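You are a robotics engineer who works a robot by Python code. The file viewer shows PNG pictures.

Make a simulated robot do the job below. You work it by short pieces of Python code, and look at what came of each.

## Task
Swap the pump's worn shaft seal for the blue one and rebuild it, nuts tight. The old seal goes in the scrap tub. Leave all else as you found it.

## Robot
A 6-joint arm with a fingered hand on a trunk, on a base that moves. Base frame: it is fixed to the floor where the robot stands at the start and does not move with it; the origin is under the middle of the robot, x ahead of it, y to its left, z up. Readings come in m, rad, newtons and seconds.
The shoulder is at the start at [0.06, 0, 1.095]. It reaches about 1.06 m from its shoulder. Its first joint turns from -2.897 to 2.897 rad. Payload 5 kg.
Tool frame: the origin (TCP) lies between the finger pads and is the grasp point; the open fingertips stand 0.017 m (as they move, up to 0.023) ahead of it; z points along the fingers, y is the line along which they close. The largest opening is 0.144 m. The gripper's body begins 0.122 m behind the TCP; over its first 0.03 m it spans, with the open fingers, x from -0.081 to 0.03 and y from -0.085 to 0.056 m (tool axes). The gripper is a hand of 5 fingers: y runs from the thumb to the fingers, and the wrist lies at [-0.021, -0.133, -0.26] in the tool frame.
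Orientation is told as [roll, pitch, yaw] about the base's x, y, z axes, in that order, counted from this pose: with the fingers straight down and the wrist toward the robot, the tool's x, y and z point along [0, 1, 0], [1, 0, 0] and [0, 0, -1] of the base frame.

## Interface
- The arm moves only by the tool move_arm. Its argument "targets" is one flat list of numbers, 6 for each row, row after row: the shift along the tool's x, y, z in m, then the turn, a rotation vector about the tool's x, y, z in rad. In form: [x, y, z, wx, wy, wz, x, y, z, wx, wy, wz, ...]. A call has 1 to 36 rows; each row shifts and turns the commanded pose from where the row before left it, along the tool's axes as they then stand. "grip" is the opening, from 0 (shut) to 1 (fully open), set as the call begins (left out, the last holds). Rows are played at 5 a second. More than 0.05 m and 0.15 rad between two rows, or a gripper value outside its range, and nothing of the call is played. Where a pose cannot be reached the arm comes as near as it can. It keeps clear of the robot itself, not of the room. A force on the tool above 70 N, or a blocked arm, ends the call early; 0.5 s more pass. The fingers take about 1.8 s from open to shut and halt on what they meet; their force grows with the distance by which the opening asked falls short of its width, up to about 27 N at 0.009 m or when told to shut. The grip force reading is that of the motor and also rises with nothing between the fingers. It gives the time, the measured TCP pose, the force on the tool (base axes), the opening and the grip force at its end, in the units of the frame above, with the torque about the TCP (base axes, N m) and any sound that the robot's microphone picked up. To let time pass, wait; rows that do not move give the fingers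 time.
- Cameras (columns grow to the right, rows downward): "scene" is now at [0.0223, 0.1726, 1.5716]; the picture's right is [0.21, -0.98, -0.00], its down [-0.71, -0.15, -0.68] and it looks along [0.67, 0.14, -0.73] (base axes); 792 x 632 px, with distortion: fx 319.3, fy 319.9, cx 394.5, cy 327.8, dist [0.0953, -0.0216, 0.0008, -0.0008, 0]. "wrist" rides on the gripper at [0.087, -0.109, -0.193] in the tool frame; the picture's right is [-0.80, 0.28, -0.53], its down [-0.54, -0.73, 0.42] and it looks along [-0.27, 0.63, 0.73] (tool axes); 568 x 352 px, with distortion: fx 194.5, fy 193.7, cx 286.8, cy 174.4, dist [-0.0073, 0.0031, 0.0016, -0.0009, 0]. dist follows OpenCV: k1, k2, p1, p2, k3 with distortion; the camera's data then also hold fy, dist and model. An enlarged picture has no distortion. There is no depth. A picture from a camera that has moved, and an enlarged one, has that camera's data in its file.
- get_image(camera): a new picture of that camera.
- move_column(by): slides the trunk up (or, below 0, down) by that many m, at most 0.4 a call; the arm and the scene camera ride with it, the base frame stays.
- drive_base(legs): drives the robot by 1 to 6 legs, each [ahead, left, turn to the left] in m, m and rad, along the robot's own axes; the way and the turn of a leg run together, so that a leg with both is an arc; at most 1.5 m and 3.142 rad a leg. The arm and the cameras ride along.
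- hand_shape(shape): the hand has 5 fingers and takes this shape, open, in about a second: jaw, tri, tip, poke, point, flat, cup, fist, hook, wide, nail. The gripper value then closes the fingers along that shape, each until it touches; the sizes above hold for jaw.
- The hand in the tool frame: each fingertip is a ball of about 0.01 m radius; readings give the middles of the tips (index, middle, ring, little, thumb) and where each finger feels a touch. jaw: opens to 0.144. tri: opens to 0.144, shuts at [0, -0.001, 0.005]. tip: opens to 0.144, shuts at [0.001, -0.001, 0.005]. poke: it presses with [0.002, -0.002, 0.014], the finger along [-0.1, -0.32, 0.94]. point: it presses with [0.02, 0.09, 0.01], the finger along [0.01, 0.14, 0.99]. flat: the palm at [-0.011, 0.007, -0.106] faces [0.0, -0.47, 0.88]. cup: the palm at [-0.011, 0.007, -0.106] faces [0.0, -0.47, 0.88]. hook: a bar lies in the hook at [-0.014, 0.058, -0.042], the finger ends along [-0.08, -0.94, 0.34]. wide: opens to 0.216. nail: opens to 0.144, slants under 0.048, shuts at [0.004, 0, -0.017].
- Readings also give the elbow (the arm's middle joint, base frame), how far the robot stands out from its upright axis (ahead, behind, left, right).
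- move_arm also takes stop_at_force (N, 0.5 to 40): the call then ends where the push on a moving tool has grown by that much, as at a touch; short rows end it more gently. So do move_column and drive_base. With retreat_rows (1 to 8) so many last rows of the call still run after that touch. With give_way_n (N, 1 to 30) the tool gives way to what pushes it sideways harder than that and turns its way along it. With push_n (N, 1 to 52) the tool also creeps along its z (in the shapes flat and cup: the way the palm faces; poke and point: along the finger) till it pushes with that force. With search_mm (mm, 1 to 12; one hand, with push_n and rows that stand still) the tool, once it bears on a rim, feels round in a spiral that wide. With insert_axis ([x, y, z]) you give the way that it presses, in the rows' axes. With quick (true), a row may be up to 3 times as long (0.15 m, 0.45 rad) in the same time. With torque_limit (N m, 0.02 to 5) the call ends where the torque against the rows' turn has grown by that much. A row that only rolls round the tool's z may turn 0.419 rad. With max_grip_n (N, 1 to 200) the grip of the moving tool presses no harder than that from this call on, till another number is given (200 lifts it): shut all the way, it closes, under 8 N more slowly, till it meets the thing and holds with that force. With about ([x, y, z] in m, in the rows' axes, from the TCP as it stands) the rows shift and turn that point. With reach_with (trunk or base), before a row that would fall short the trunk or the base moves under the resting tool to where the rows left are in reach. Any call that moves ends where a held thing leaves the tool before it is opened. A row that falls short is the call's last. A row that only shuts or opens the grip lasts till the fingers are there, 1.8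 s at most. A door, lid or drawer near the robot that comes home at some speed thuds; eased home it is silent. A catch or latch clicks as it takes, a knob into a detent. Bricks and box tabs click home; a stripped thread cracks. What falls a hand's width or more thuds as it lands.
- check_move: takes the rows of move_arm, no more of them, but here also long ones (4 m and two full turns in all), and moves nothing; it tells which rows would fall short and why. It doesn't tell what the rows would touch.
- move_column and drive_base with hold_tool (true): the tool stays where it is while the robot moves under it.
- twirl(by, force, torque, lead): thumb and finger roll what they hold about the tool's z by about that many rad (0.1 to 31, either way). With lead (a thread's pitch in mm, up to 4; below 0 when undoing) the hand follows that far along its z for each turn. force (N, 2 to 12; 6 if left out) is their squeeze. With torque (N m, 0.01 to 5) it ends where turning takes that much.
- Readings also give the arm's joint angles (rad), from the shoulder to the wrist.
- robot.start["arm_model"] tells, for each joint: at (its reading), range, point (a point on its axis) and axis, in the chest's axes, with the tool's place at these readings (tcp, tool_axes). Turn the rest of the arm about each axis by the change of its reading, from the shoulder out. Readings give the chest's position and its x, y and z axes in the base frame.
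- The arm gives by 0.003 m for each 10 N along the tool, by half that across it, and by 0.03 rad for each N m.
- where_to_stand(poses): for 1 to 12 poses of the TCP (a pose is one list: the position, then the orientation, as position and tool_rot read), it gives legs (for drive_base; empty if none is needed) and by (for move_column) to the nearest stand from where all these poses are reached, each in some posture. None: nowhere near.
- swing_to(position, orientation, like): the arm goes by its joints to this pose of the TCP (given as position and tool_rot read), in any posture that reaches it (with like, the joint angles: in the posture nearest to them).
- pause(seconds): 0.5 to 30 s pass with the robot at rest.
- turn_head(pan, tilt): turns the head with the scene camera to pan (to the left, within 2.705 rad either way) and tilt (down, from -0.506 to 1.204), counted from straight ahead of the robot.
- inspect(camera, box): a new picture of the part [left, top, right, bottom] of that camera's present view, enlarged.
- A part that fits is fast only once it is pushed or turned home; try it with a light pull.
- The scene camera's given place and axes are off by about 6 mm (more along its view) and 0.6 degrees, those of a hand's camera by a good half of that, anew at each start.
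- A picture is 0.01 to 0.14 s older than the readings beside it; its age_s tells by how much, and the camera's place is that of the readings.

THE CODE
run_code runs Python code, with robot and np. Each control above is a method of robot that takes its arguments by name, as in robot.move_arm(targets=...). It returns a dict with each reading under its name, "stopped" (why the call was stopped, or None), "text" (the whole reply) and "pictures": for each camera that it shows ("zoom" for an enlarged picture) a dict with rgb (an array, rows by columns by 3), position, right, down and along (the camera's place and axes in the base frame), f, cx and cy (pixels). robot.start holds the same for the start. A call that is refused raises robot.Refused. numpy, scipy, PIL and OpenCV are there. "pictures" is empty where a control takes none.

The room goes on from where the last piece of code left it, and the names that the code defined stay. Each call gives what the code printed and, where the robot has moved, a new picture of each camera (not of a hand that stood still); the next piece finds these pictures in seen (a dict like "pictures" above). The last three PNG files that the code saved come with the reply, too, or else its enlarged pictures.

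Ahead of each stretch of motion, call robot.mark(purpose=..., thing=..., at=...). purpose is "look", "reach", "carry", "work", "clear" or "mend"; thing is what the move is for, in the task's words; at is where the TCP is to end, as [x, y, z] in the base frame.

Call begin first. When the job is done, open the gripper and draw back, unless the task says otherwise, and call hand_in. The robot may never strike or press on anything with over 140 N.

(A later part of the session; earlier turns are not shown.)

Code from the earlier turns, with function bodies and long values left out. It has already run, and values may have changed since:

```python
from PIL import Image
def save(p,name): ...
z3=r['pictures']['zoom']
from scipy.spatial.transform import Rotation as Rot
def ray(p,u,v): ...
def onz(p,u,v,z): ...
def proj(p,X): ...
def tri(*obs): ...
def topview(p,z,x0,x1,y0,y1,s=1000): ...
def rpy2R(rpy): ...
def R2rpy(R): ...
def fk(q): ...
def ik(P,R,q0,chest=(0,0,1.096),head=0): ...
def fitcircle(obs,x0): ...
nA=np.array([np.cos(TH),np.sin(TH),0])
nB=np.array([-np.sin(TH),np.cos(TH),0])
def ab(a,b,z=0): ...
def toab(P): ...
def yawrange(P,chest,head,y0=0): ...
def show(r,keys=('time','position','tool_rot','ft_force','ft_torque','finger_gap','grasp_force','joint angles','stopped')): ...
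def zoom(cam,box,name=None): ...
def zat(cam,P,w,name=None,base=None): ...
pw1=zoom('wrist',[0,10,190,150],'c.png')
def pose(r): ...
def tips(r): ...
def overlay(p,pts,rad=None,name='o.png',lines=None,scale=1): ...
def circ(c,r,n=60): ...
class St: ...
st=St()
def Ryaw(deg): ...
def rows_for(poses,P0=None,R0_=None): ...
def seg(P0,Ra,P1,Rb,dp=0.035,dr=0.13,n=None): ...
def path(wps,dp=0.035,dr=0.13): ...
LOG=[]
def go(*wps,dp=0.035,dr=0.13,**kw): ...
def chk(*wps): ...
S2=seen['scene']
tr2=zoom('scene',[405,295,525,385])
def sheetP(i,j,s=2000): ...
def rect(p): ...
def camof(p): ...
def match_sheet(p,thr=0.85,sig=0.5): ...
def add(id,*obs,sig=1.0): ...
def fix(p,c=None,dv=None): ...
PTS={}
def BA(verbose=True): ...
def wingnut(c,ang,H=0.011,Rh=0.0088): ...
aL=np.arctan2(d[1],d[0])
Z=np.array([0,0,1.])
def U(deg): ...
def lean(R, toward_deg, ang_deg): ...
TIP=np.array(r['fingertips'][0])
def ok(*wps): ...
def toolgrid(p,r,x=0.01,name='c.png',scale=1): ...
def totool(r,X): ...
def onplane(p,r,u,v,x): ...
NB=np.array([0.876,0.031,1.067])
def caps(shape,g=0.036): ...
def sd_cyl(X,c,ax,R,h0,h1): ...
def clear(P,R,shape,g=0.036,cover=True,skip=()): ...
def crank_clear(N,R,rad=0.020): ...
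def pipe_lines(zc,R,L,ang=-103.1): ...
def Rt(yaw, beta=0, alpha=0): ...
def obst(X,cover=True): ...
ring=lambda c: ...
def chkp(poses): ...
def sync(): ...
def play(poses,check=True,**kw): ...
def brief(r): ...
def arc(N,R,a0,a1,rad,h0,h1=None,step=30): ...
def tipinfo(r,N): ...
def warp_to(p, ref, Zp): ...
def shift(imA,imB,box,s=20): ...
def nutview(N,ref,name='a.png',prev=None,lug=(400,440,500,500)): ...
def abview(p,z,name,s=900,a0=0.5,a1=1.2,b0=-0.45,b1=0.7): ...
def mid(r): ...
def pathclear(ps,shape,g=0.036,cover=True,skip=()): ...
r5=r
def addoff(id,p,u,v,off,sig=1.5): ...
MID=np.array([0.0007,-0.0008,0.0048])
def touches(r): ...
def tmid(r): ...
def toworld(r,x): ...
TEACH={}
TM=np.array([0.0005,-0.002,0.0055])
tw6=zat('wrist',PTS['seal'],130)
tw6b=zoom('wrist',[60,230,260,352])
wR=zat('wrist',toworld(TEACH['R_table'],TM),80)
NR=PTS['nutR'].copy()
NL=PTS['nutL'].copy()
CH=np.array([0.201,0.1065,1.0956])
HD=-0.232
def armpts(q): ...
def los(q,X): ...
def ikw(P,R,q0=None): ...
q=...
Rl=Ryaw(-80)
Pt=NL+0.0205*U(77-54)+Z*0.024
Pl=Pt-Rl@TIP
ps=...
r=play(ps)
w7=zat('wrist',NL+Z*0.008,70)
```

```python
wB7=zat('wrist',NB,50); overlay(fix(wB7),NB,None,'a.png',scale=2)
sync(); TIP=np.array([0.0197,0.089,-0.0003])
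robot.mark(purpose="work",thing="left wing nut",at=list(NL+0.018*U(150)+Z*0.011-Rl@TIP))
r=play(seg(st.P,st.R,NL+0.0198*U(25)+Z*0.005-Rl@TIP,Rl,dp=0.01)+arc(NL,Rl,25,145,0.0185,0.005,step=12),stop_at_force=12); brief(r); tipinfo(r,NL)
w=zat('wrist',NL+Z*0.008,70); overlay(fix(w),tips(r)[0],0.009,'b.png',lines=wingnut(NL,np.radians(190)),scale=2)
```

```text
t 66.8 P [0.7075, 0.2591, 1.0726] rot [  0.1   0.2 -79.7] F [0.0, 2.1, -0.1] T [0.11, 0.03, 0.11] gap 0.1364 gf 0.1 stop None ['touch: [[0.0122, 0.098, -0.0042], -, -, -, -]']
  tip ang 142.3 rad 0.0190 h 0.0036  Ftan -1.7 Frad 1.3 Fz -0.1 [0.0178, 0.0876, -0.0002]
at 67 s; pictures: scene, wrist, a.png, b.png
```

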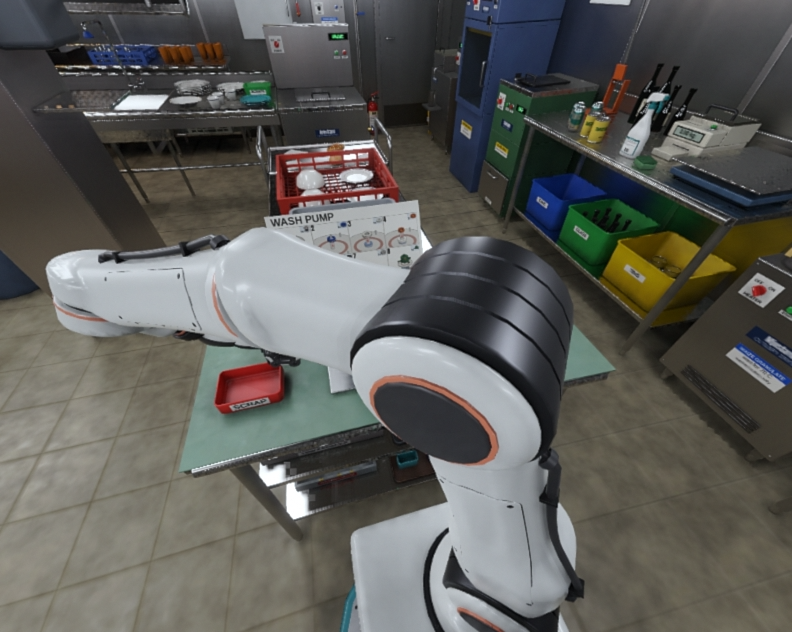

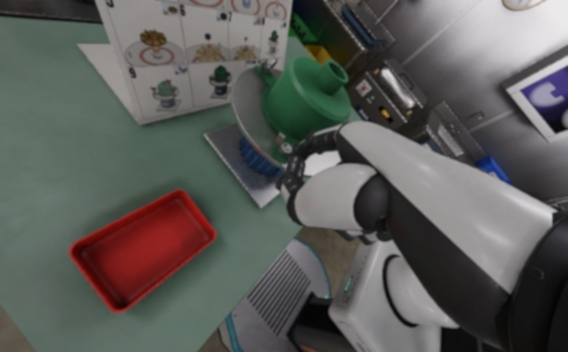

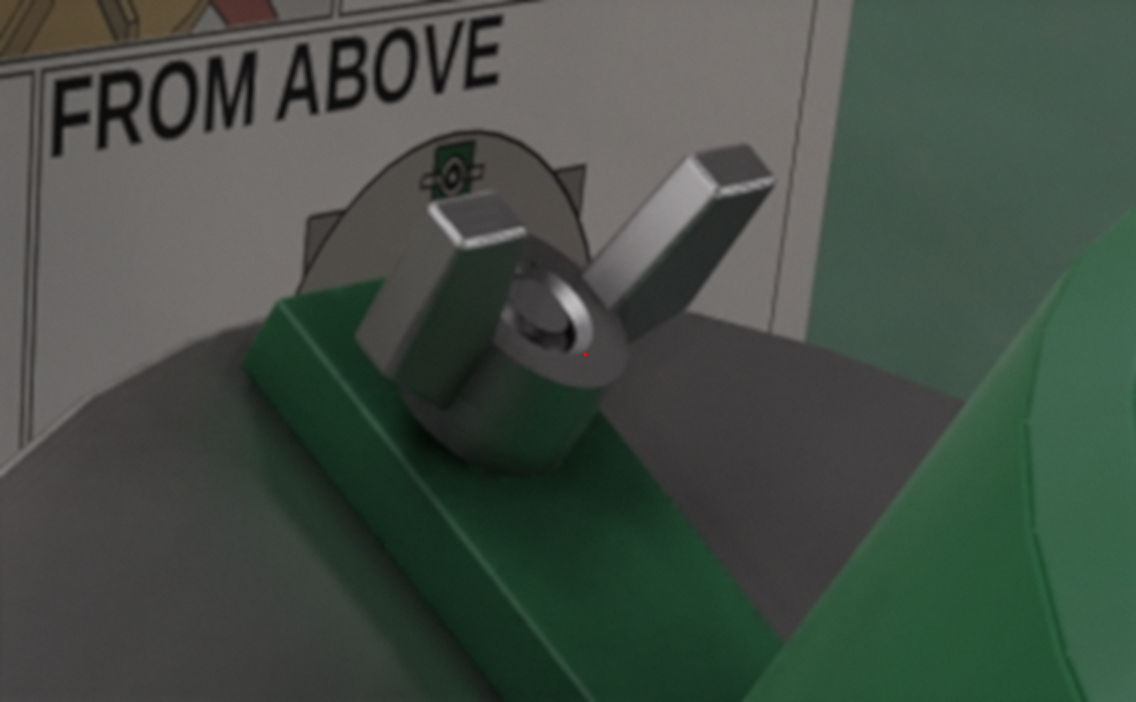

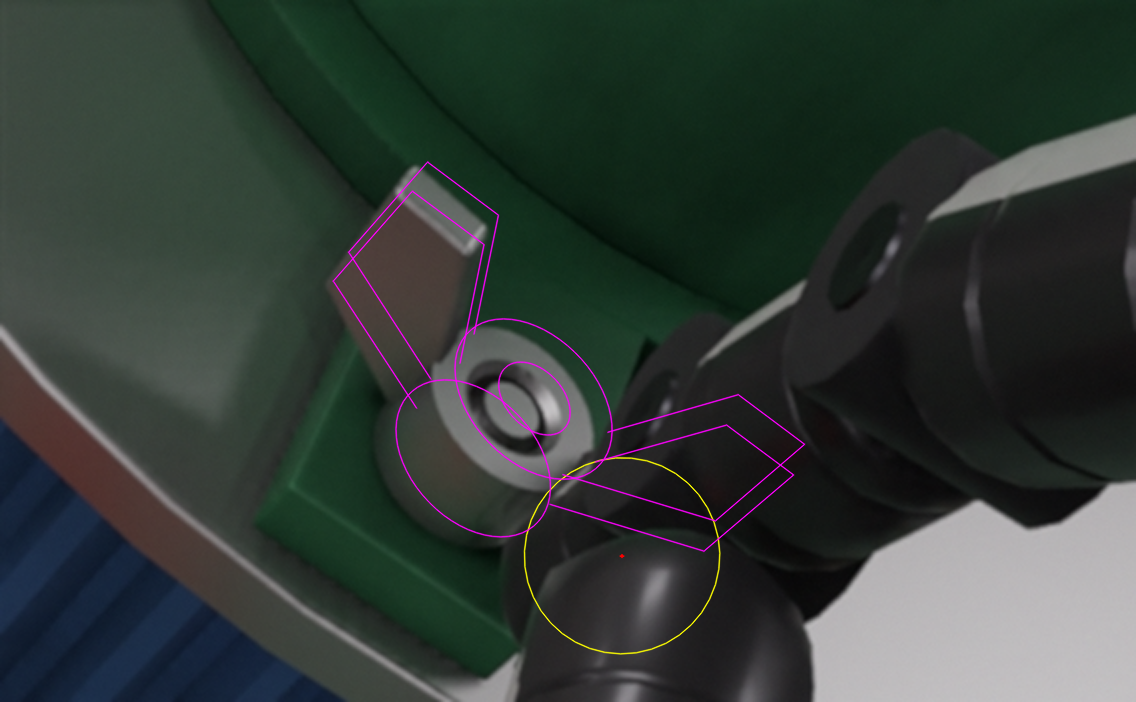

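```python
w8=w
add('nutL',(w8,511/2,408/2),sig=1); add('nutB',(wB7,540/2,304/2),sig=1.5); add('nutB',(pw1,343,115),sig=2)
shw8=zoom('wrist',[80,0,310,140]); print(match_sheet(shw8))
BA()
NR=PTS['nutR'].copy(); NL=PTS['nutL'].copy(); NB=PTS['nutB'].copy(); PC=np.array([*PTS['inlet'][:2],NR[2]-0.019])
for N in (NR,NL,NB): d=N-PC; print(np.hypot(*d[:2]),np.degrees(np.arctan2(d[1],d[0])))
overlay(fix(w8),None,None,'a.png',lines=wingnut(NL,np.radians(185)),scale=2)
```

```text
6
Llug [0.738  0.1755 1.0582] [0.0031 0.0009 0.0032]
Llugb [0.7401 0.1753 1.0495] [0.0031 0.0009 0.0032]
Lw1 [0.7597 0.1814 1.0812] [0.0033 0.0009 0.0032]
Lw2 [0.7517 0.1476 1.0809] [0.0032 0.0009 0.0031]
Rlug [ 0.691  -0.0239  1.0568] [0.0025 0.0013 0.0028]
Rlugb [ 0.6909 -0.0241  1.0505] [0.0025 0.0012 0.0028]
Rw1 [ 0.715  -0.0054  1.0806] [0.0027 0.0012 0.0027]
Rw2 [ 0.7074 -0.0396  1.0799] [0.0026 0.0013 0.0027]
baseFL [0.7052 0.1796 0.9058] [0.0014 0.0011 0.0022]
inlet [0.7765 0.0609 1.1595] [0.0008 0.0007 0.0017]
jaw1 [ 0.64   -0.2732  0.9106] [0.001  0.0009 0.0021]
jaw2 [ 0.6249 -0.2741  0.9086] [0.001  0.0009 0.002 ]
nutB [0.8807 0.034  1.0691] [0.0009 0.0015 0.0018]
nutL [0.7566 0.1647 1.0676] [0.0007 0.0008 0.0016]
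nutR [ 0.7113 -0.0224  1.0675] [0.0007 0.0006 0.0016]
rib1a [ 0.7225 -0.1725  0.9135] [0.0015 0.0012 0.0023]
rib1b [ 0.7779 -0.1873  0.9155] [0.0016 0.0011 0.0022]
rib2a [ 0.7057 -0.2408  0.9127] [0.0011 0.0008 0.002 ]
rib2b [ 0.7615 -0.2555  0.9146] [0.0014 0.0008 0.0021]
ring [ 0.6708 -0.1176  0.913 ] [0.001  0.0009 0.0018]
seal [ 0.7491 -0.2236  0.9157] [0.0009 0.0008 0.0017]
ti1s [ 0.6095 -0.2962  1.2607] [0.0015 0.0021 0.002 ]
ti2s [ 0.6841 -0.0741  1.1839] [0.0014 0.0016 0.0013]
ti2w [ 0.6841 -0.0757  1.1844] [0.0009 0.0009 0.0011]
  big nutL wrist 20 88 [4.  0.7]
{'scene': array([-0.0009, -0.0005, -0.0051, -0.0038, -0.0065,  0.0085]), 'wrist': array([-0.0002,  0.    ,  0.    , -0.    , -0.0022,  0.0005])} [0.0012 0.0015 0.0017 0.0017 0.0016 0.0015 0.0008 0.0008 0.0014 0.0014 0.0015 0.0014] rms 0.425053470890455
0.10572581761001353 -128.09105738637095
0.10570465544644987 100.82519382976608
0.10756850886686635 -14.450306507495055
at 67 s; pictures: a.png
```

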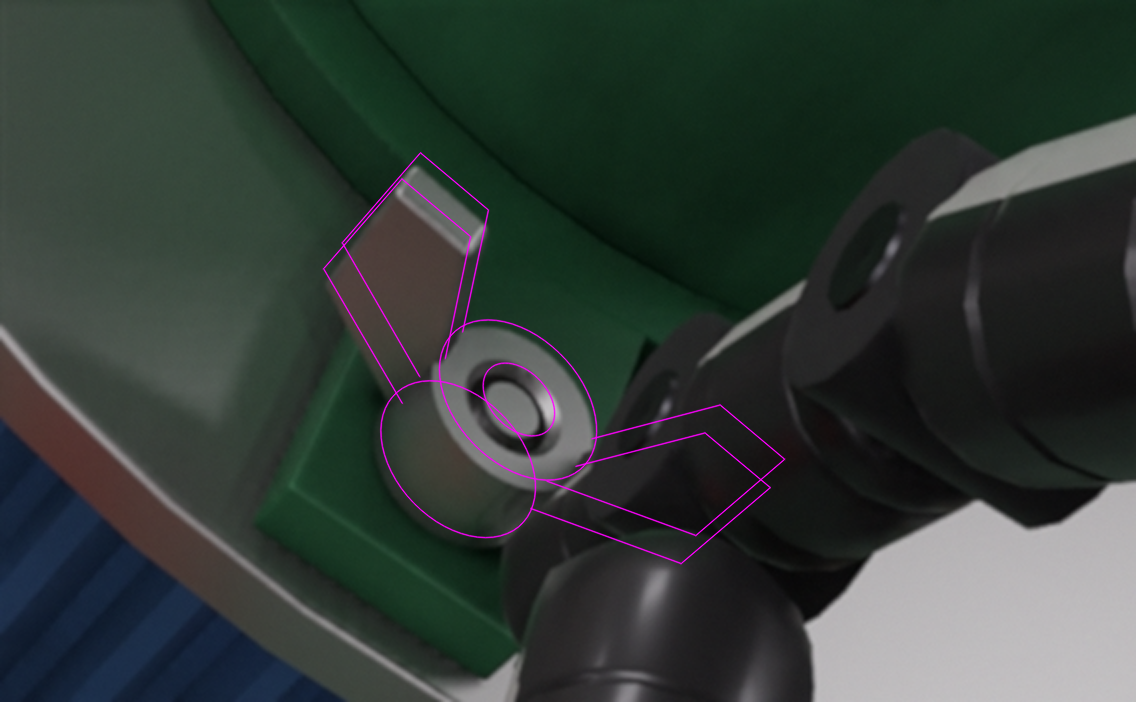

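```python
print(tips(st.r)[0]-NL, st.P+st.R@TIP-NL, np.array(st.r['position'])-st.P)
r=play(arc(NL,Rl,145,150+1440,0.018,0.0062,0.011,step=25)); brief(r); tipinfo(r,NL)
w=zat('wrist',NL+Z*0.008,70); overlay(fix(w),tips(r)[0],0.009,'a.png',lines=wingnut(NL+Z*0.0054,np.radians(195)),scale=2)
```

```text
[-0.016   0.0114  0.0049] [-0.0161  0.0104  0.0064] [ 0.0018 -0.0002 -0.0011]
t 80.0 P [0.7068, 0.2572, 1.0791] rot [  0.    0.3 -80.1] F [0.0, 0.3, 0.6] T [0.0, 0.03, -0.02] gap 0.1365 gf 0.0 stop None ['touch: [[0.0258, 0.0955, 0.0056], -, -, -, -]']
  tip ang 151.3 rad 0.0184 h 0.0116  Ftan -0.3 Frad 0.1 Fz 0.6 [0.0188, 0.0882, -0.0006]
at 80 s; pictures: scene, wrist, a.png
```

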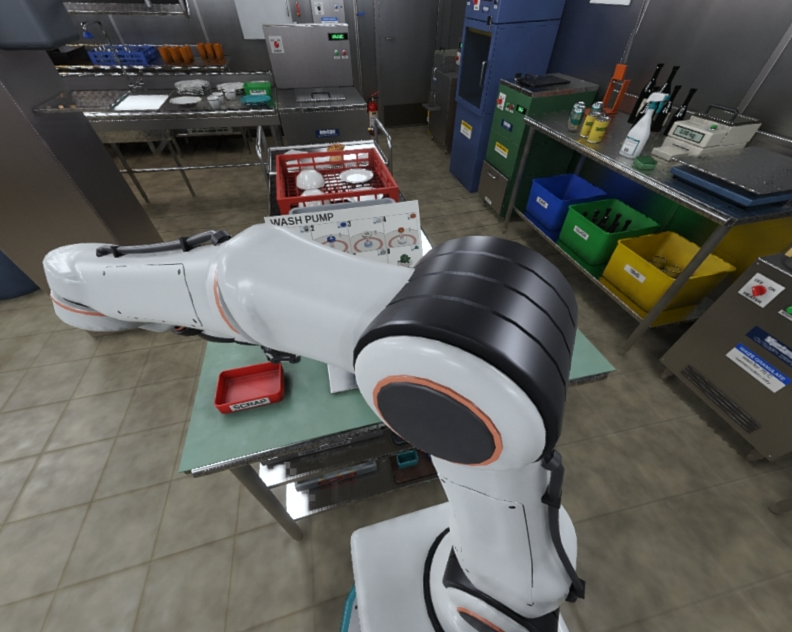

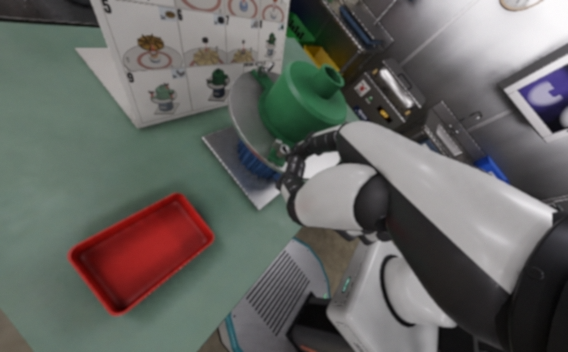

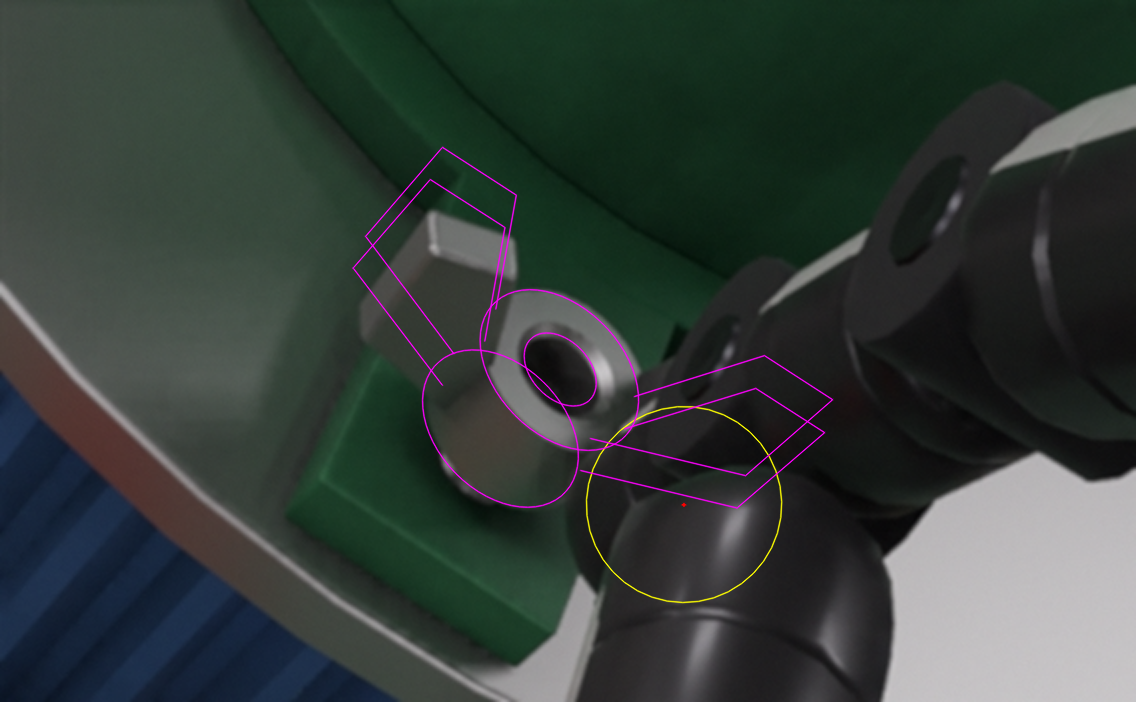

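```python
r=play(arc(NL,Rl,150,360+90,0.018,0.011,0.0105,step=18)); brief(r); tipinfo(r,NL)
robot.mark(purpose="reach",thing="left wing nut",at=list(NL+Z*0.008))
P=NL+0.021*U(78)+Z*0.03-Rl@TIP
r=go((P,Rl,0.015),(P+Z*0.03+U(190)*0.01,Rl)); brief(r)
w=zat('wrist',NL+Z*0.008,70); overlay(fix(w),tips(r)[0],0.009,'a.png',lines=wingnut(NL+Z*0.0052,np.radians(135)),scale=2)
sync()
RpL=Rt(-135,8); G=NL+Z*(0.0052-0.002)
print('open here',clear(st.P,st.R,'tip',0.144))
ps=path([(G-RpL@MID+Z*0.055+U(100)*0.01,RpL),(G-RpL@MID+Z*0.022,RpL,0.017)])
print([clear(P,R,'tip',g)[0] for (P,R),g in zip(ps,np.maximum(0.04,0.144-0.016*np.arange(len(ps))))], clear(G-RpL@MID,RpL,'tip',0.04),chkp(ps+[(G-RpL@MID,RpL)]))
```

```text
t 83.8 P [0.7228, 0.2672, 1.078] rot [  0.2   0.2 -80. ] F [-0.7, 1.2, 0.5] T [-0.01, -0.02, 0.02] gap 0.0 gf 0.0 stop None ['touch: [[0.0151, 0.0978, 0.0038], -, -, -, -]']
  tip ang 86.0 rad 0.0183 h 0.0102  Ftan 0.8 Frad 1.1 Fz 0.5 [0.02, 0.0891, 0.0]
t 85.1 P [0.7163, 0.2681, 1.1293] rot [  0.2   0.2 -79.9] F [0.5, -0.1, 0.5] T [0.02, -0.01, -0.02] gap 0.0 gf 0.0 stop None []
open here (0.0608, 'cover')
[0.0506, 0.0484, 0.0465, 0.0444, 0.0416, 0.0379, 0.0331, 0.0257, 0.0207, 0.016, 0.0122] (0.011, 'cover') every row is in reach
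at 85 s; pictures: scene, wrist, a.png
```

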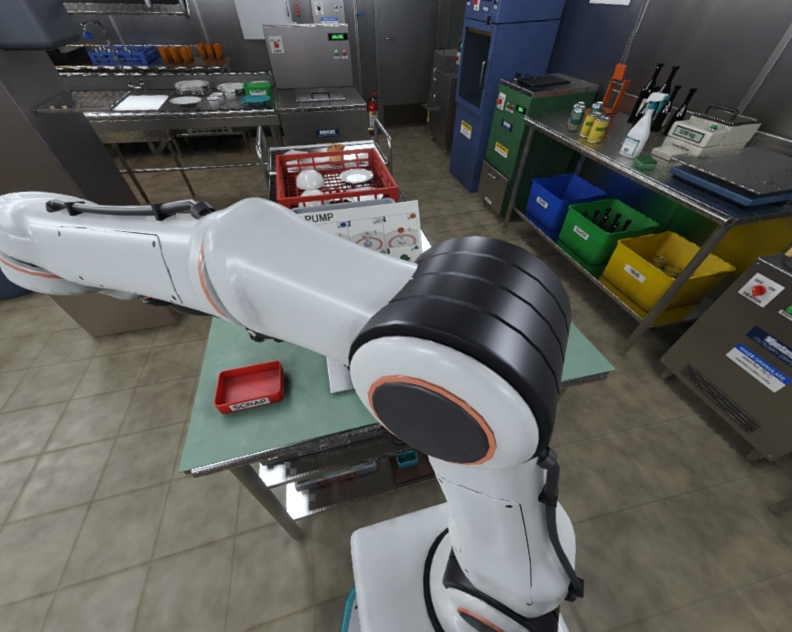

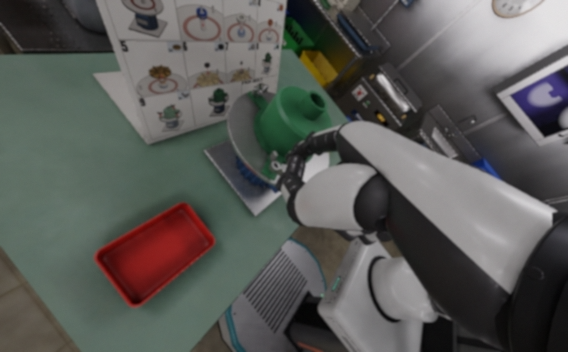

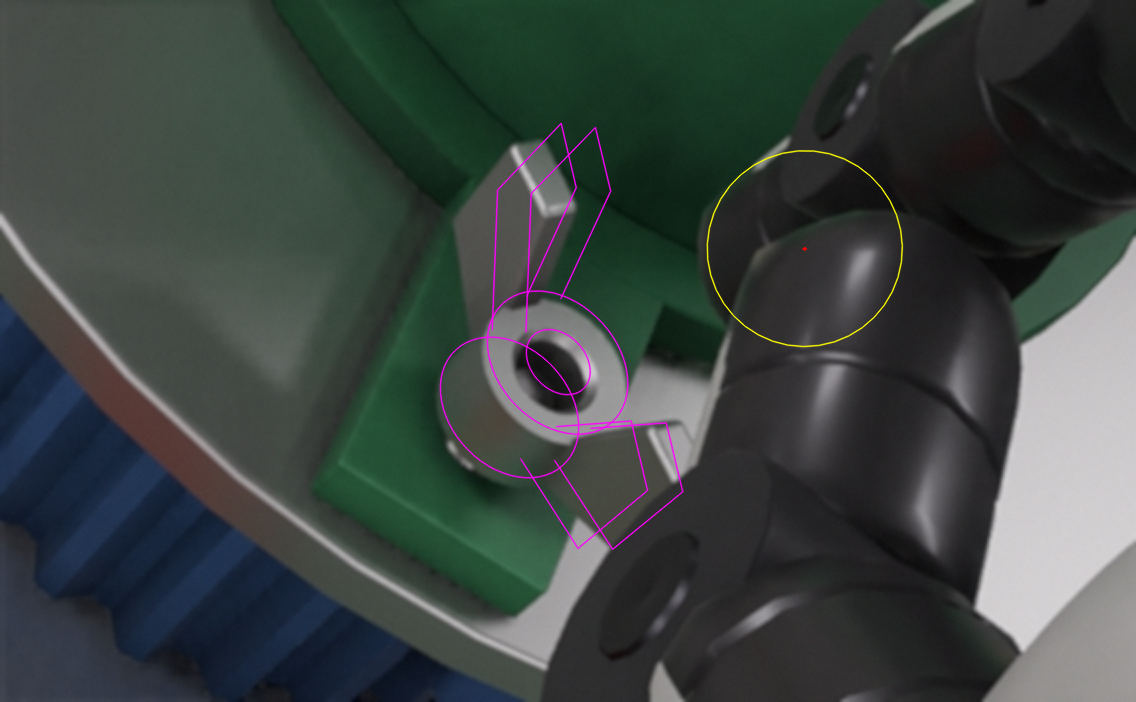

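```python
r=robot.hand_shape(shape="tip")
r=play(ps,grip=0.26); brief(r); print(mid(r),G)
w=zat('wrist',NL+Z*0.012,90); overlay(fix(w),tips(r)[[0,4]],0.009,'a.png',lines=wingnut(NL+Z*0.0052,np.radians(146)),scale=2); w9=w; r9=r
s=zat('scene',NL+Z*0.012,50); overlay(fix(s),tips(r)[[0,4]],0.009,'b.png',lines=wingnut(NL+Z*0.0052,np.radians(146)))
```

```text
t 88.8 P [0.7569, 0.1642, 1.0953] rot [   7.8    0.  -135. ] F [-0.2, 0.0, 0.2] T [0.02, 0.0, 0.03] gap 0.0351 gf 0.0 stop None []
[0.7576 0.1643 1.0906] [0.7566 0.1647 1.0708]
at 89 s; pictures: scene, wrist, a.png, b.png
```

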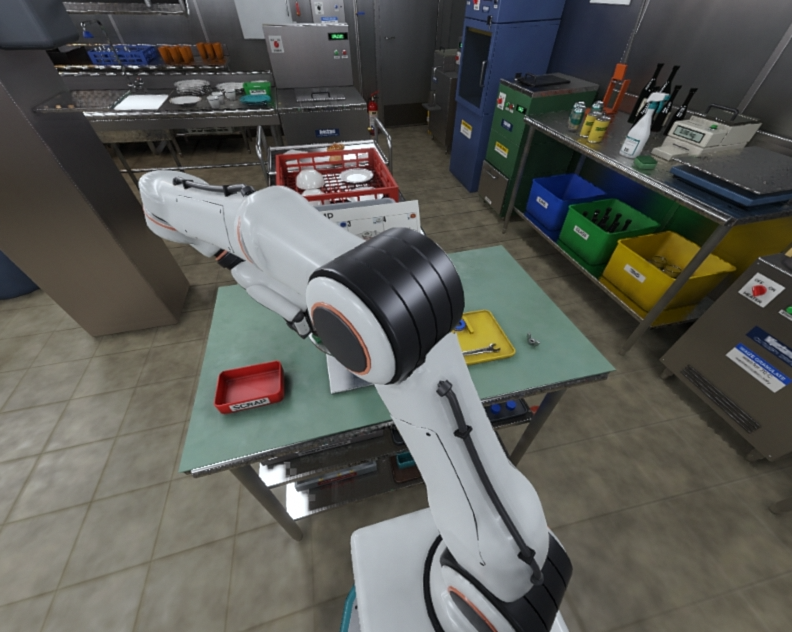

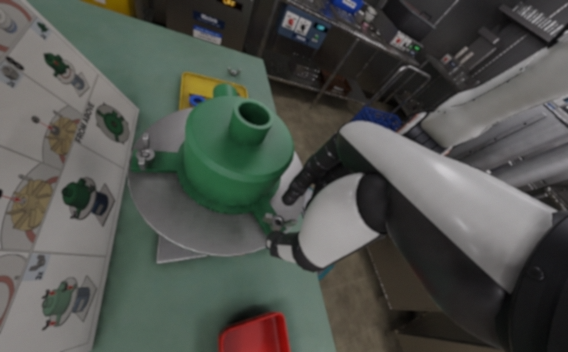

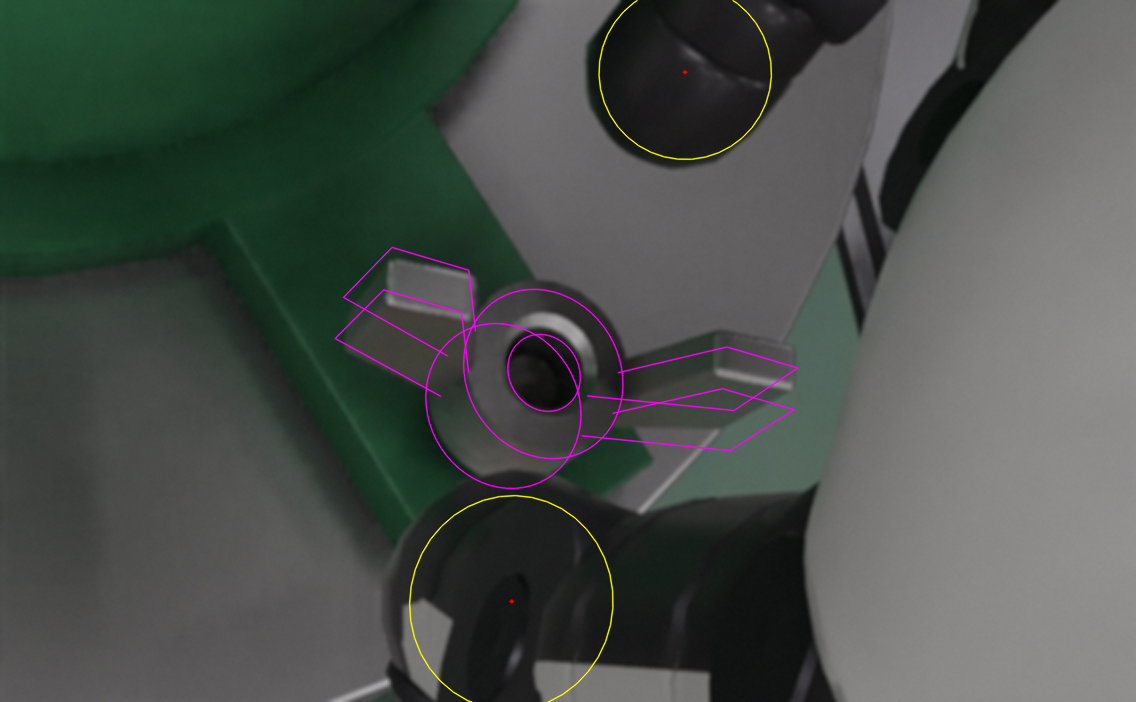

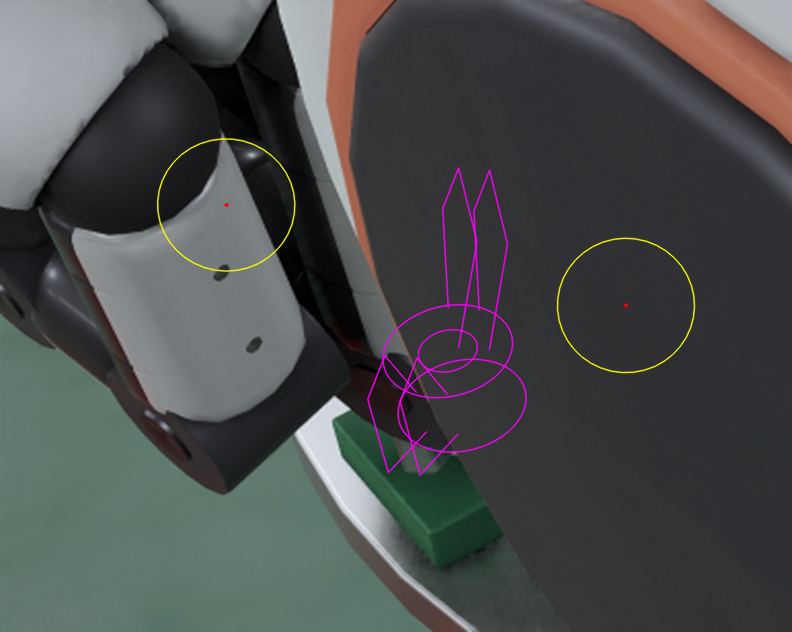

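```python
addoff('nutL',w9,545/2,364/2,Z*0.0052,1.2)
wB9=zat('wrist',NB,60); overlay(fix(wB9),NB,None,'b.png',scale=2)
inl9=zat('wrist',PTS['inlet'],80); overlay(fix(inl9),PTS['inlet'],None,'c.png',lines=[circ(PTS['inlet'],0.022),circ(PTS['inlet'],0.0178)],scale=2)
sync(); G=NL+Z*(0.0052-0.0012)+U(-135)*0.0005
r=go((G-RpL@TM,RpL),dp=0.01,stop_at_force=4); brief(r)
r=play([(st.P,st.R)],grip=0,max_grip_n=8); brief(r); TEACH['L_stud']=r; print(toworld(r,tmid(r)),NL)
robot.mark(purpose="carry",thing="left wing nut",at=list(ab(0.75,-0.22,0.917)))
r=go((st.P+Z*0.015,None),dp=0.004,stop_at_force=4); brief(r); print(tmid(r))
w=zat('wrist',NL+Z*0.022,90,'a.png')
```

```text
t 90.0 P [0.7544, 0.1638, 1.0772] rot [   7.8    0.  -135. ] F [-0.8, -0.5, -0.5] T [-0.02, 0.01, -0.01] gap 0.0351 gf 0.1 stop None []
t 91.8 P [0.7543, 0.1637, 1.0771] rot [   7.8    0.  -135. ] F [-1.6, 0.0, 0.9] T [-0.02, 0.03, -0.04] gap 0.0107 gf 7.7 stop None ['mean force: [-0.25, -0.22, 0.42]', 'touch: [[0.0023, 0.0067, 0.0055], -, -, -, [0.0004, -0.0111, 0.0038]]']
[0.7573 0.1639 1.0727] [0.7566 0.1647 1.0676]
t 92.9 P [0.7528, 0.1653, 1.0923] rot [   7.8    0.  -135. ] F [0.2, 0.3, -0.6] T [-0.01, 0.0, -0.01] gap 0.0107 gf 7.7 stop None ['touch: [[0.0026, 0.006, 0.0063], -, -, -, [0.0003, -0.0103, 0.0044]]']
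[ 0.0014 -0.0022  0.0054]
at 93 s; pictures: scene, wrist, b.png, c.png, a.png
```

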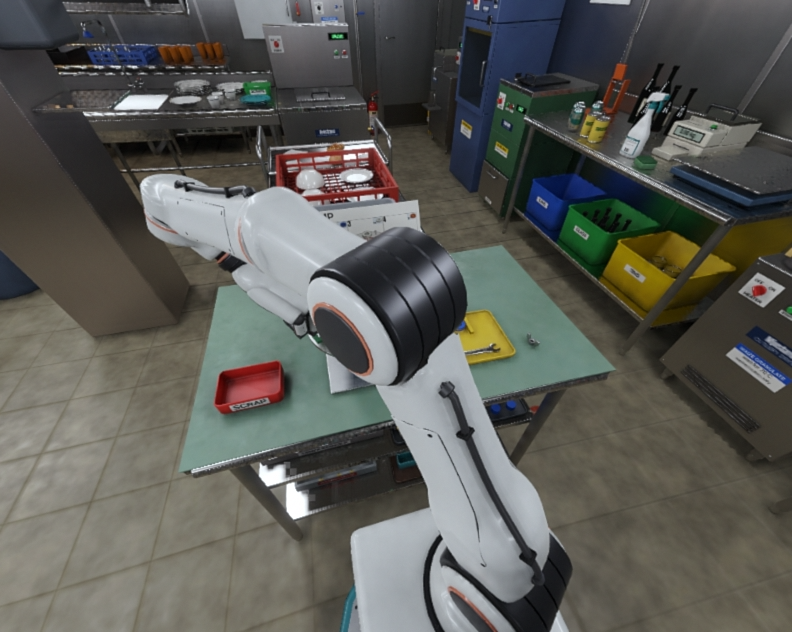

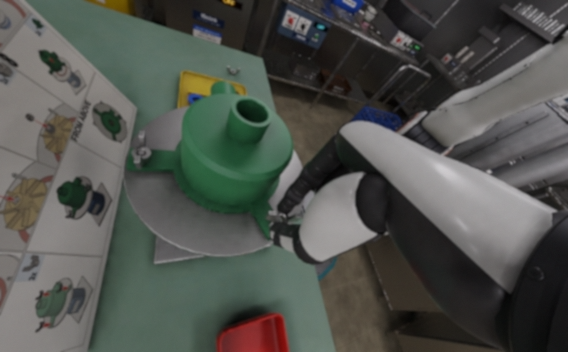

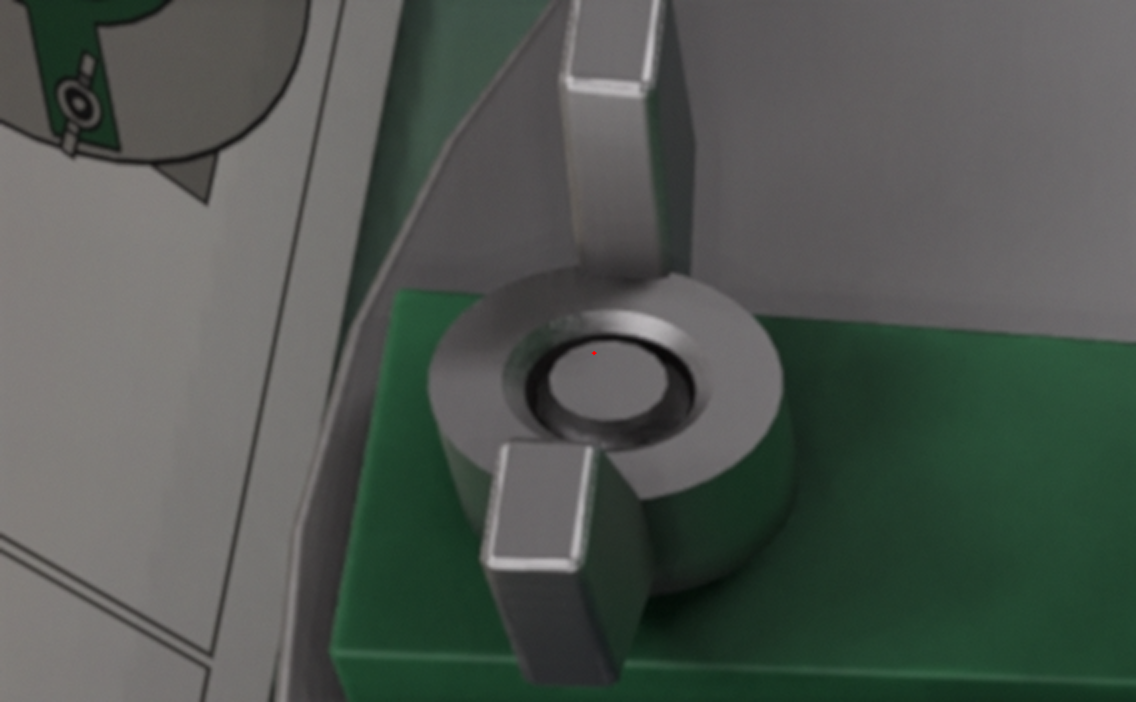

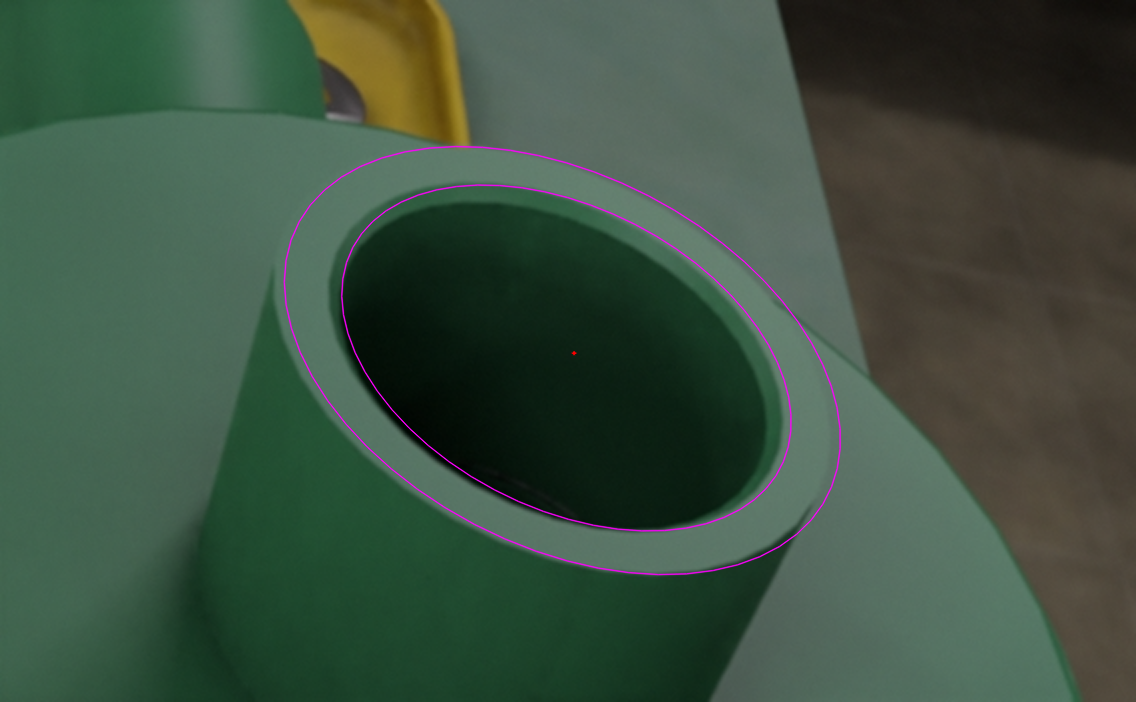

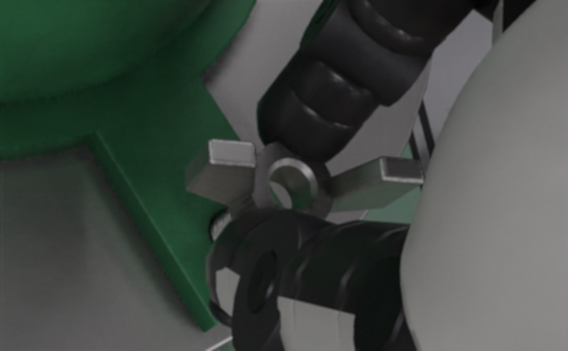

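```python
add('nutB',(wB9,608/2,381/2),sig=2); add('inlet',(inl9,563/2,353/2),sig=2)
DL=ab(0.78,-0.22,0.8995); RL2=Rt(-72,8)
ps=path([(st.P+Z*0.04+U(130)*0.015,None,0.025),(ab(0.64,0.27,1.19),Rt(-115,8),0.045),(ab(0.66,0.05,1.17),Rt(-85,8),0.048),(DL+Z*0.08-RL2@TM,RL2,0.048),(DL+Z*0.02-RL2@TM,RL2,0.025)])
print(len(ps),pathclear(ps,'tip',0.012))
r=play(ps); brief(r)
r=go((DL+Z*0.008-RL2@TM,None),dp=0.003,stop_at_force=2); brief(r); print(toworld(r,tmid(r)))
TEACH['L_table']=r
robot.mark(purpose="clear",thing="left wing nut",at=list(st.P+Z*0.05))
r=play([(st.P,st.R)],grip=0.24); brief(r)
r=go((st.P+Z*0.05,None),dp=0.02); brief(r)
wL=zat('wrist',toworld(TEACH['L_table'],TM),80,'a.png')
BA(False)
NR=PTS['nutR'].copy(); NL=PTS['nutL'].copy(); NB=PTS['nutB'].copy(); PC=np.array([*PTS['inlet'][:2],NR[2]-0.019]); print(NR,NL,NB,PC)
```

```text
21 (0.0096, 'table')
t 97.6 P [0.7082, -0.3952, 0.9266] rot [  8.    0.2 -71.8] F [-0.6, -0.2, -1.2] T [-0.03, -0.01, 0.0] gap 0.0105 gf 7.9 stop None ['touch: [[0.0017, 0.0063, 0.0063], -, -, -, [0.0009, -0.0104, 0.0038]]']
t 99.2 P [0.7087, -0.3959, 0.9167] rot [  8.    0.2 -71.8] F [0.0, 0.8, 0.8] T [-0.03, -0.01, -0.03] gap 0.011 gf 8.3 stop stopped in row 5: the force on the tool changed by as much as was asked; the commanded pose now lies on the row's line, as far along as the tool got ['touch: [[0.0009, 0.0069, 0.0072], -, -, -, [0.0005, -0.0111, 0.0044]]', "stopped in row 5: the force on the tool changed by as much as was asked; the commanded pose now lies on the row's line, as far along as the tool got"]
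[ 0.7095 -0.3934  0.9111]
t 101.7 P [0.7086, -0.394, 0.9183] rot [  8.    0.2 -72. ] F [1.0, 0.6, 0.9] T [0.0, 0.03, 0.0] gap 0.0372 gf 0.1 stop None ['mean force: [0.07, 0.3, 0.67]']
t 102.8 P [0.7084, -0.3939, 0.9656] rot [  8.    0.2 -71.8] F [0.0, 0.0, -0.6] T [-0.01, -0.01, -0.03] gap 0.0373 gf 0.1 stop None []
  big nutL wrist 20 88 [4.  0.8]
{'scene': array([-0.0008, -0.0006, -0.0046, -0.0039, -0.0064,  0.0087]), 'wrist': array([-0.0002, -0.0001,  0.0002, -0.0007, -0.0024,  0.0007])} [0.0012 0.0014 0.0016 0.0016 0.0015 0.0015 0.0008 0.0008 0.0013 0.0012 0.0013 0.0014] rms 0.43670690837591425
[ 0.7112 -0.0225  1.0675] [0.7565 0.1644 1.0677] [0.88   0.0358 1.069 ] [0.7767 0.0605 1.0485]
at 103 s; pictures: scene, wrist, a.png
```

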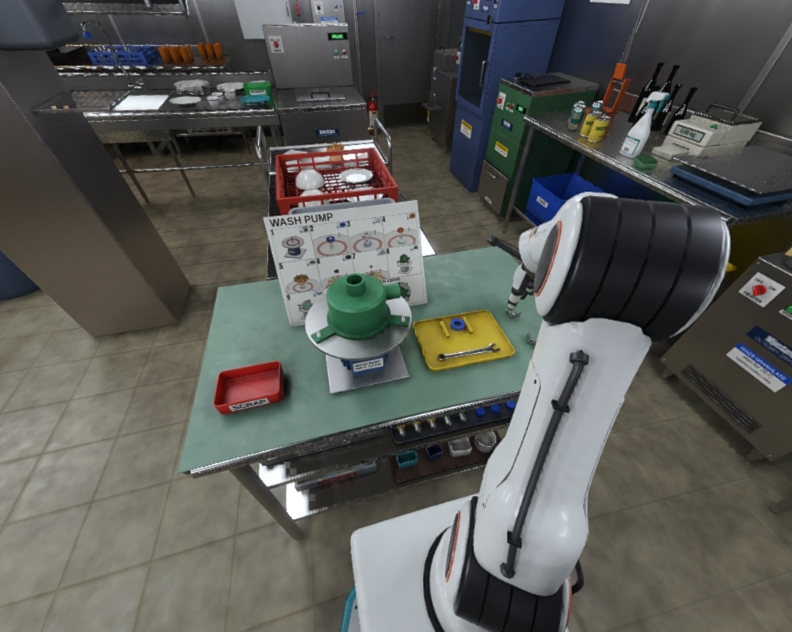

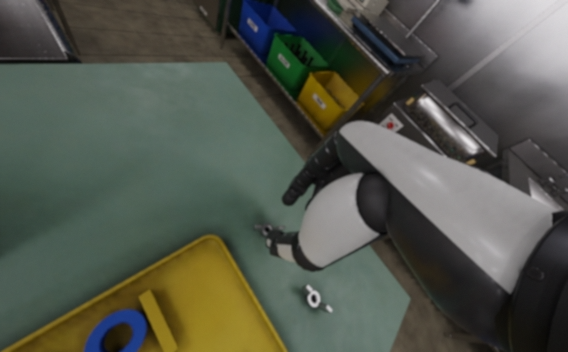

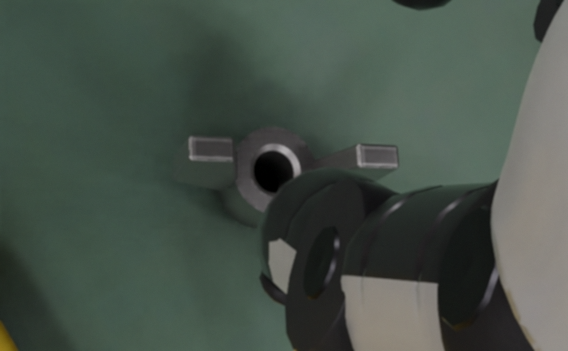

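```python
NB[2]=1.068; PIPE0=PC+nA*0.011+Z*0.0535
q=np.array([0.3,0.2,0,1.7,0.2,1.2,-2.0])
for yaw in (50,60,70,80,90,100):
  for b in (0,8):
    R=Rt(yaw,b); P=NB+Z*0.008-R@TIP; q,e=ikw(P,R,q)
    print(yaw,b,crank_clear(NB,R,0.019),q.round(2),round(e,4),'los',los(q,NB))
for yaw,b in ((35,15),(45,8),(55,0),(55,8),(70,0),(85,0)):
    R=Rt(yaw,b); P=NB+Z*0.003-R@MID; q,e=ikw(P,R,q); print(yaw,b,clear(P,R,'tip',0.04,skip=('plate',)),q.round(2),round(e,4),los(q,NB))
```

```text
50 0 (-0.0068, 'cover') [ 0.23  0.37  0.    1.48  0.27  1.43 -1.97] 0.0 los 0.072
50 8 (-0.002, 'cover') [ 0.24  0.48  0.    1.35  0.2   1.61 -1.95] 0.0 los 0.079
60 0 (0.0017, 'cover') [ 0.23  0.49  0.    1.31  0.18  1.61 -2.14] 0.0 los 0.077
60 8 (0.007, 'cover') [ 0.23  0.61  0.    1.15  0.09  1.81 -2.12] 0.0 los 0.082
70 0 (0.0077, 'cover') [ 0.22  0.61  0.    1.12  0.07  1.82 -2.32] 0.0 los 0.079
70 8 (0.0113, 'cover') [ 0.21  0.75  0.    0.91 -0.05  2.04 -2.3 ] 0.0 los 0.083
80 0 (0.009, 'cover') [ 0.2   0.76  0.    0.88 -0.06  2.05 -2.5 ] 0.0 los 0.079
80 8 (0.0113, 'cover') [ 0.18  0.95  0.    0.57 -0.27  2.37 -2.54] 0.0 los 0.082
90 0 (0.0093, 'cover') [ 0.17  0.96  0.    0.54 -0.28  2.38 -2.75] 0.0 los 0.078
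90 8 (0.0113, 'cover') [ 0.15  1.16  0.    0.21 -0.62  2.82 -2.94] 0.0143 los 0.084
100 0 (0.0097, 'cover') [ 0.14  1.08  0.    0.33 -0.47  2.62 -3.  ] 0.0163 los 0.074
100 8 (0.0113, 'cover') [ 0.12  1.09  0.    0.34 -0.58  2.7  -3.  ] 0.0383 los 0.067
35 15 (0.0123, 'cover') [ 0.1   1.22  0.    0.03 -0.2   2.32 -1.57] 0.0917 0.068
45 8 (0.0159, 'cover') [ 0.08  1.21  0.    0.03 -0.25  2.36 -1.77] 0.0896 0.058
55 0 (0.0167, 'cover') [ 0.06  1.19  0.    0.03 -0.28  2.38 -1.98] 0.0946 0.051
55 8 (0.0221, 'cover') [ 0.08  1.22  0.    0.03 -0.28  2.46 -1.98] 0.0729 0.058
70 0 (0.0281, 'motor') [ 0.06  1.21  0.    0.03 -0.35  2.54 -2.32] 0.0715 0.052
85 0 (0.0225, 'cover') [ 0.05  1.22  0.    0.03 -0.53  2.78 -2.73] 0.0485 0.048
at 103 s; pictures: none, as the robot has not moved
```

```python
for yaw,b in ((35,15),(45,8),(50,4),(55,0),(70,0)):
    R=Rt(yaw,b); P=NB+Z*0.003-R@MID; q,e=ikw(P,R,[0.3,0.2,0,1.7,0.2,1.2,-2.0]); print(yaw,b,clear(P,R,'tip',0.04,skip=('plate',)),q.round(2),round(e,4))
sync()
Rb=Rt(70,4)
Pt=NB+0.0205*U(257-54)+Z*0.024
Pb=Pt-Rb@TIP
ps=path([(st.P+Z*0.09,Rt(-55,6),0.045),(ab(0.80,-0.08,1.14),Rt(10,4),0.045),(Pb+Z*0.09-nB*0.04,Rt(60,4),0.04),(Pb+Z*0.05,Rb,0.03),(Pb,Rb,0.02)],dr=0.145)
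print(len(ps),pathclear(ps,'point'),chkp(ps),crank_clear(NB,Rb,0.019))
```

```text
35 15 (0.0123, 'cover') [ 0.12  0.47  0.    1.37  0.32  1.4  -1.52] 0.0
45 8 (0.0159, 'cover') [ 0.09  0.46  0.    1.36  0.27  1.43 -1.69] 0.0
50 4 (0.0165, 'cover') [ 0.08  0.45  0.    1.37  0.27  1.42 -1.78] 0.0
55 0 (0.0167, 'cover') [ 0.08  0.43  0.    1.39  0.27  1.4  -1.88] 0.0
70 0 (0.0281, 'motor') [ 0.08  0.54  0.    1.23  0.16  1.66 -2.16] 0.0
23 (0.0137, 'cover') every row is in reach (0.0101, 'cover')
at 103 s; pictures: scene, wrist
```

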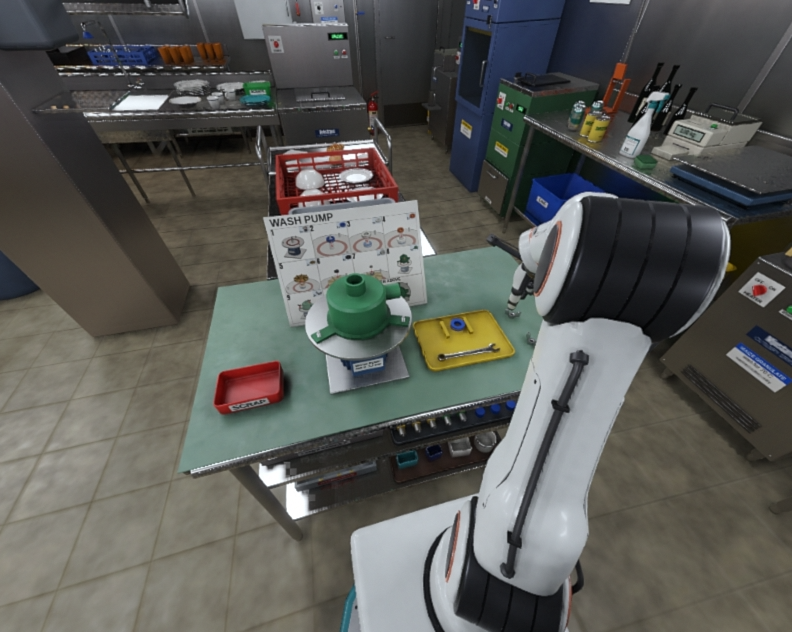

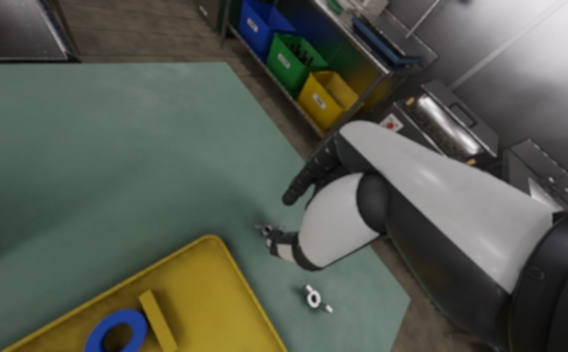

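```python
robot.mark(purpose="reach",thing="back wing nut",at=list(Pb))
r=robot.hand_shape(shape="point")
r=play(ps); brief(r); tipinfo(r,NB)
sync()
robot.mark(purpose="work",thing="back wing nut",at=list(NB+0.018*U(300)+Z*0.011-Rb@TIP))
r=play(seg(st.P,st.R,NB+0.0198*U(205)+Z*0.0055-Rb@TIP,Rb,dp=0.01)+arc(NB,Rb,205,300,0.0182,0.0055,step=12),stop_at_force=12); brief(r); tipinfo(r,NB)
w10=zat('wrist',NB+Z*0.008,70); overlay(fix(w10),tips(r)[0],0.009,'a.png',lines=wingnut(NB,np.radians(340)),scale=2)
```

```text
t 109.6 P [0.8505, -0.0607, 1.0913] rot [ 3.8  0.3 70. ] F [0.2, -1.4, -0.1] T [0.0, 0.0, 0.02] gap 0.1366 gf 0.1 stop None []
  tip ang 199.9 rad 0.0178 h 0.0242  Ftan 1.4 Frad 0.3 Fz -0.1 [0.0191, 0.0893, -0.0002]
t 112.5 P [0.8752, -0.0719, 1.0724] rot [ 4.1 -0.2 70. ] F [-1.7, -2.3, -0.2] T [-0.06, 0.05, 0.14] gap 0.1366 gf 0.1 stop None ['touch: [[0.0128, 0.0978, -0.0037], -, -, -, -]']
  tip ang 295.3 rad 0.0209 h 0.0046  Ftan -2.5 Frad 1.4 Fz -0.2 [0.0174, 0.0881, 0.0013]
at 113 s; pictures: scene, wrist, a.png
```

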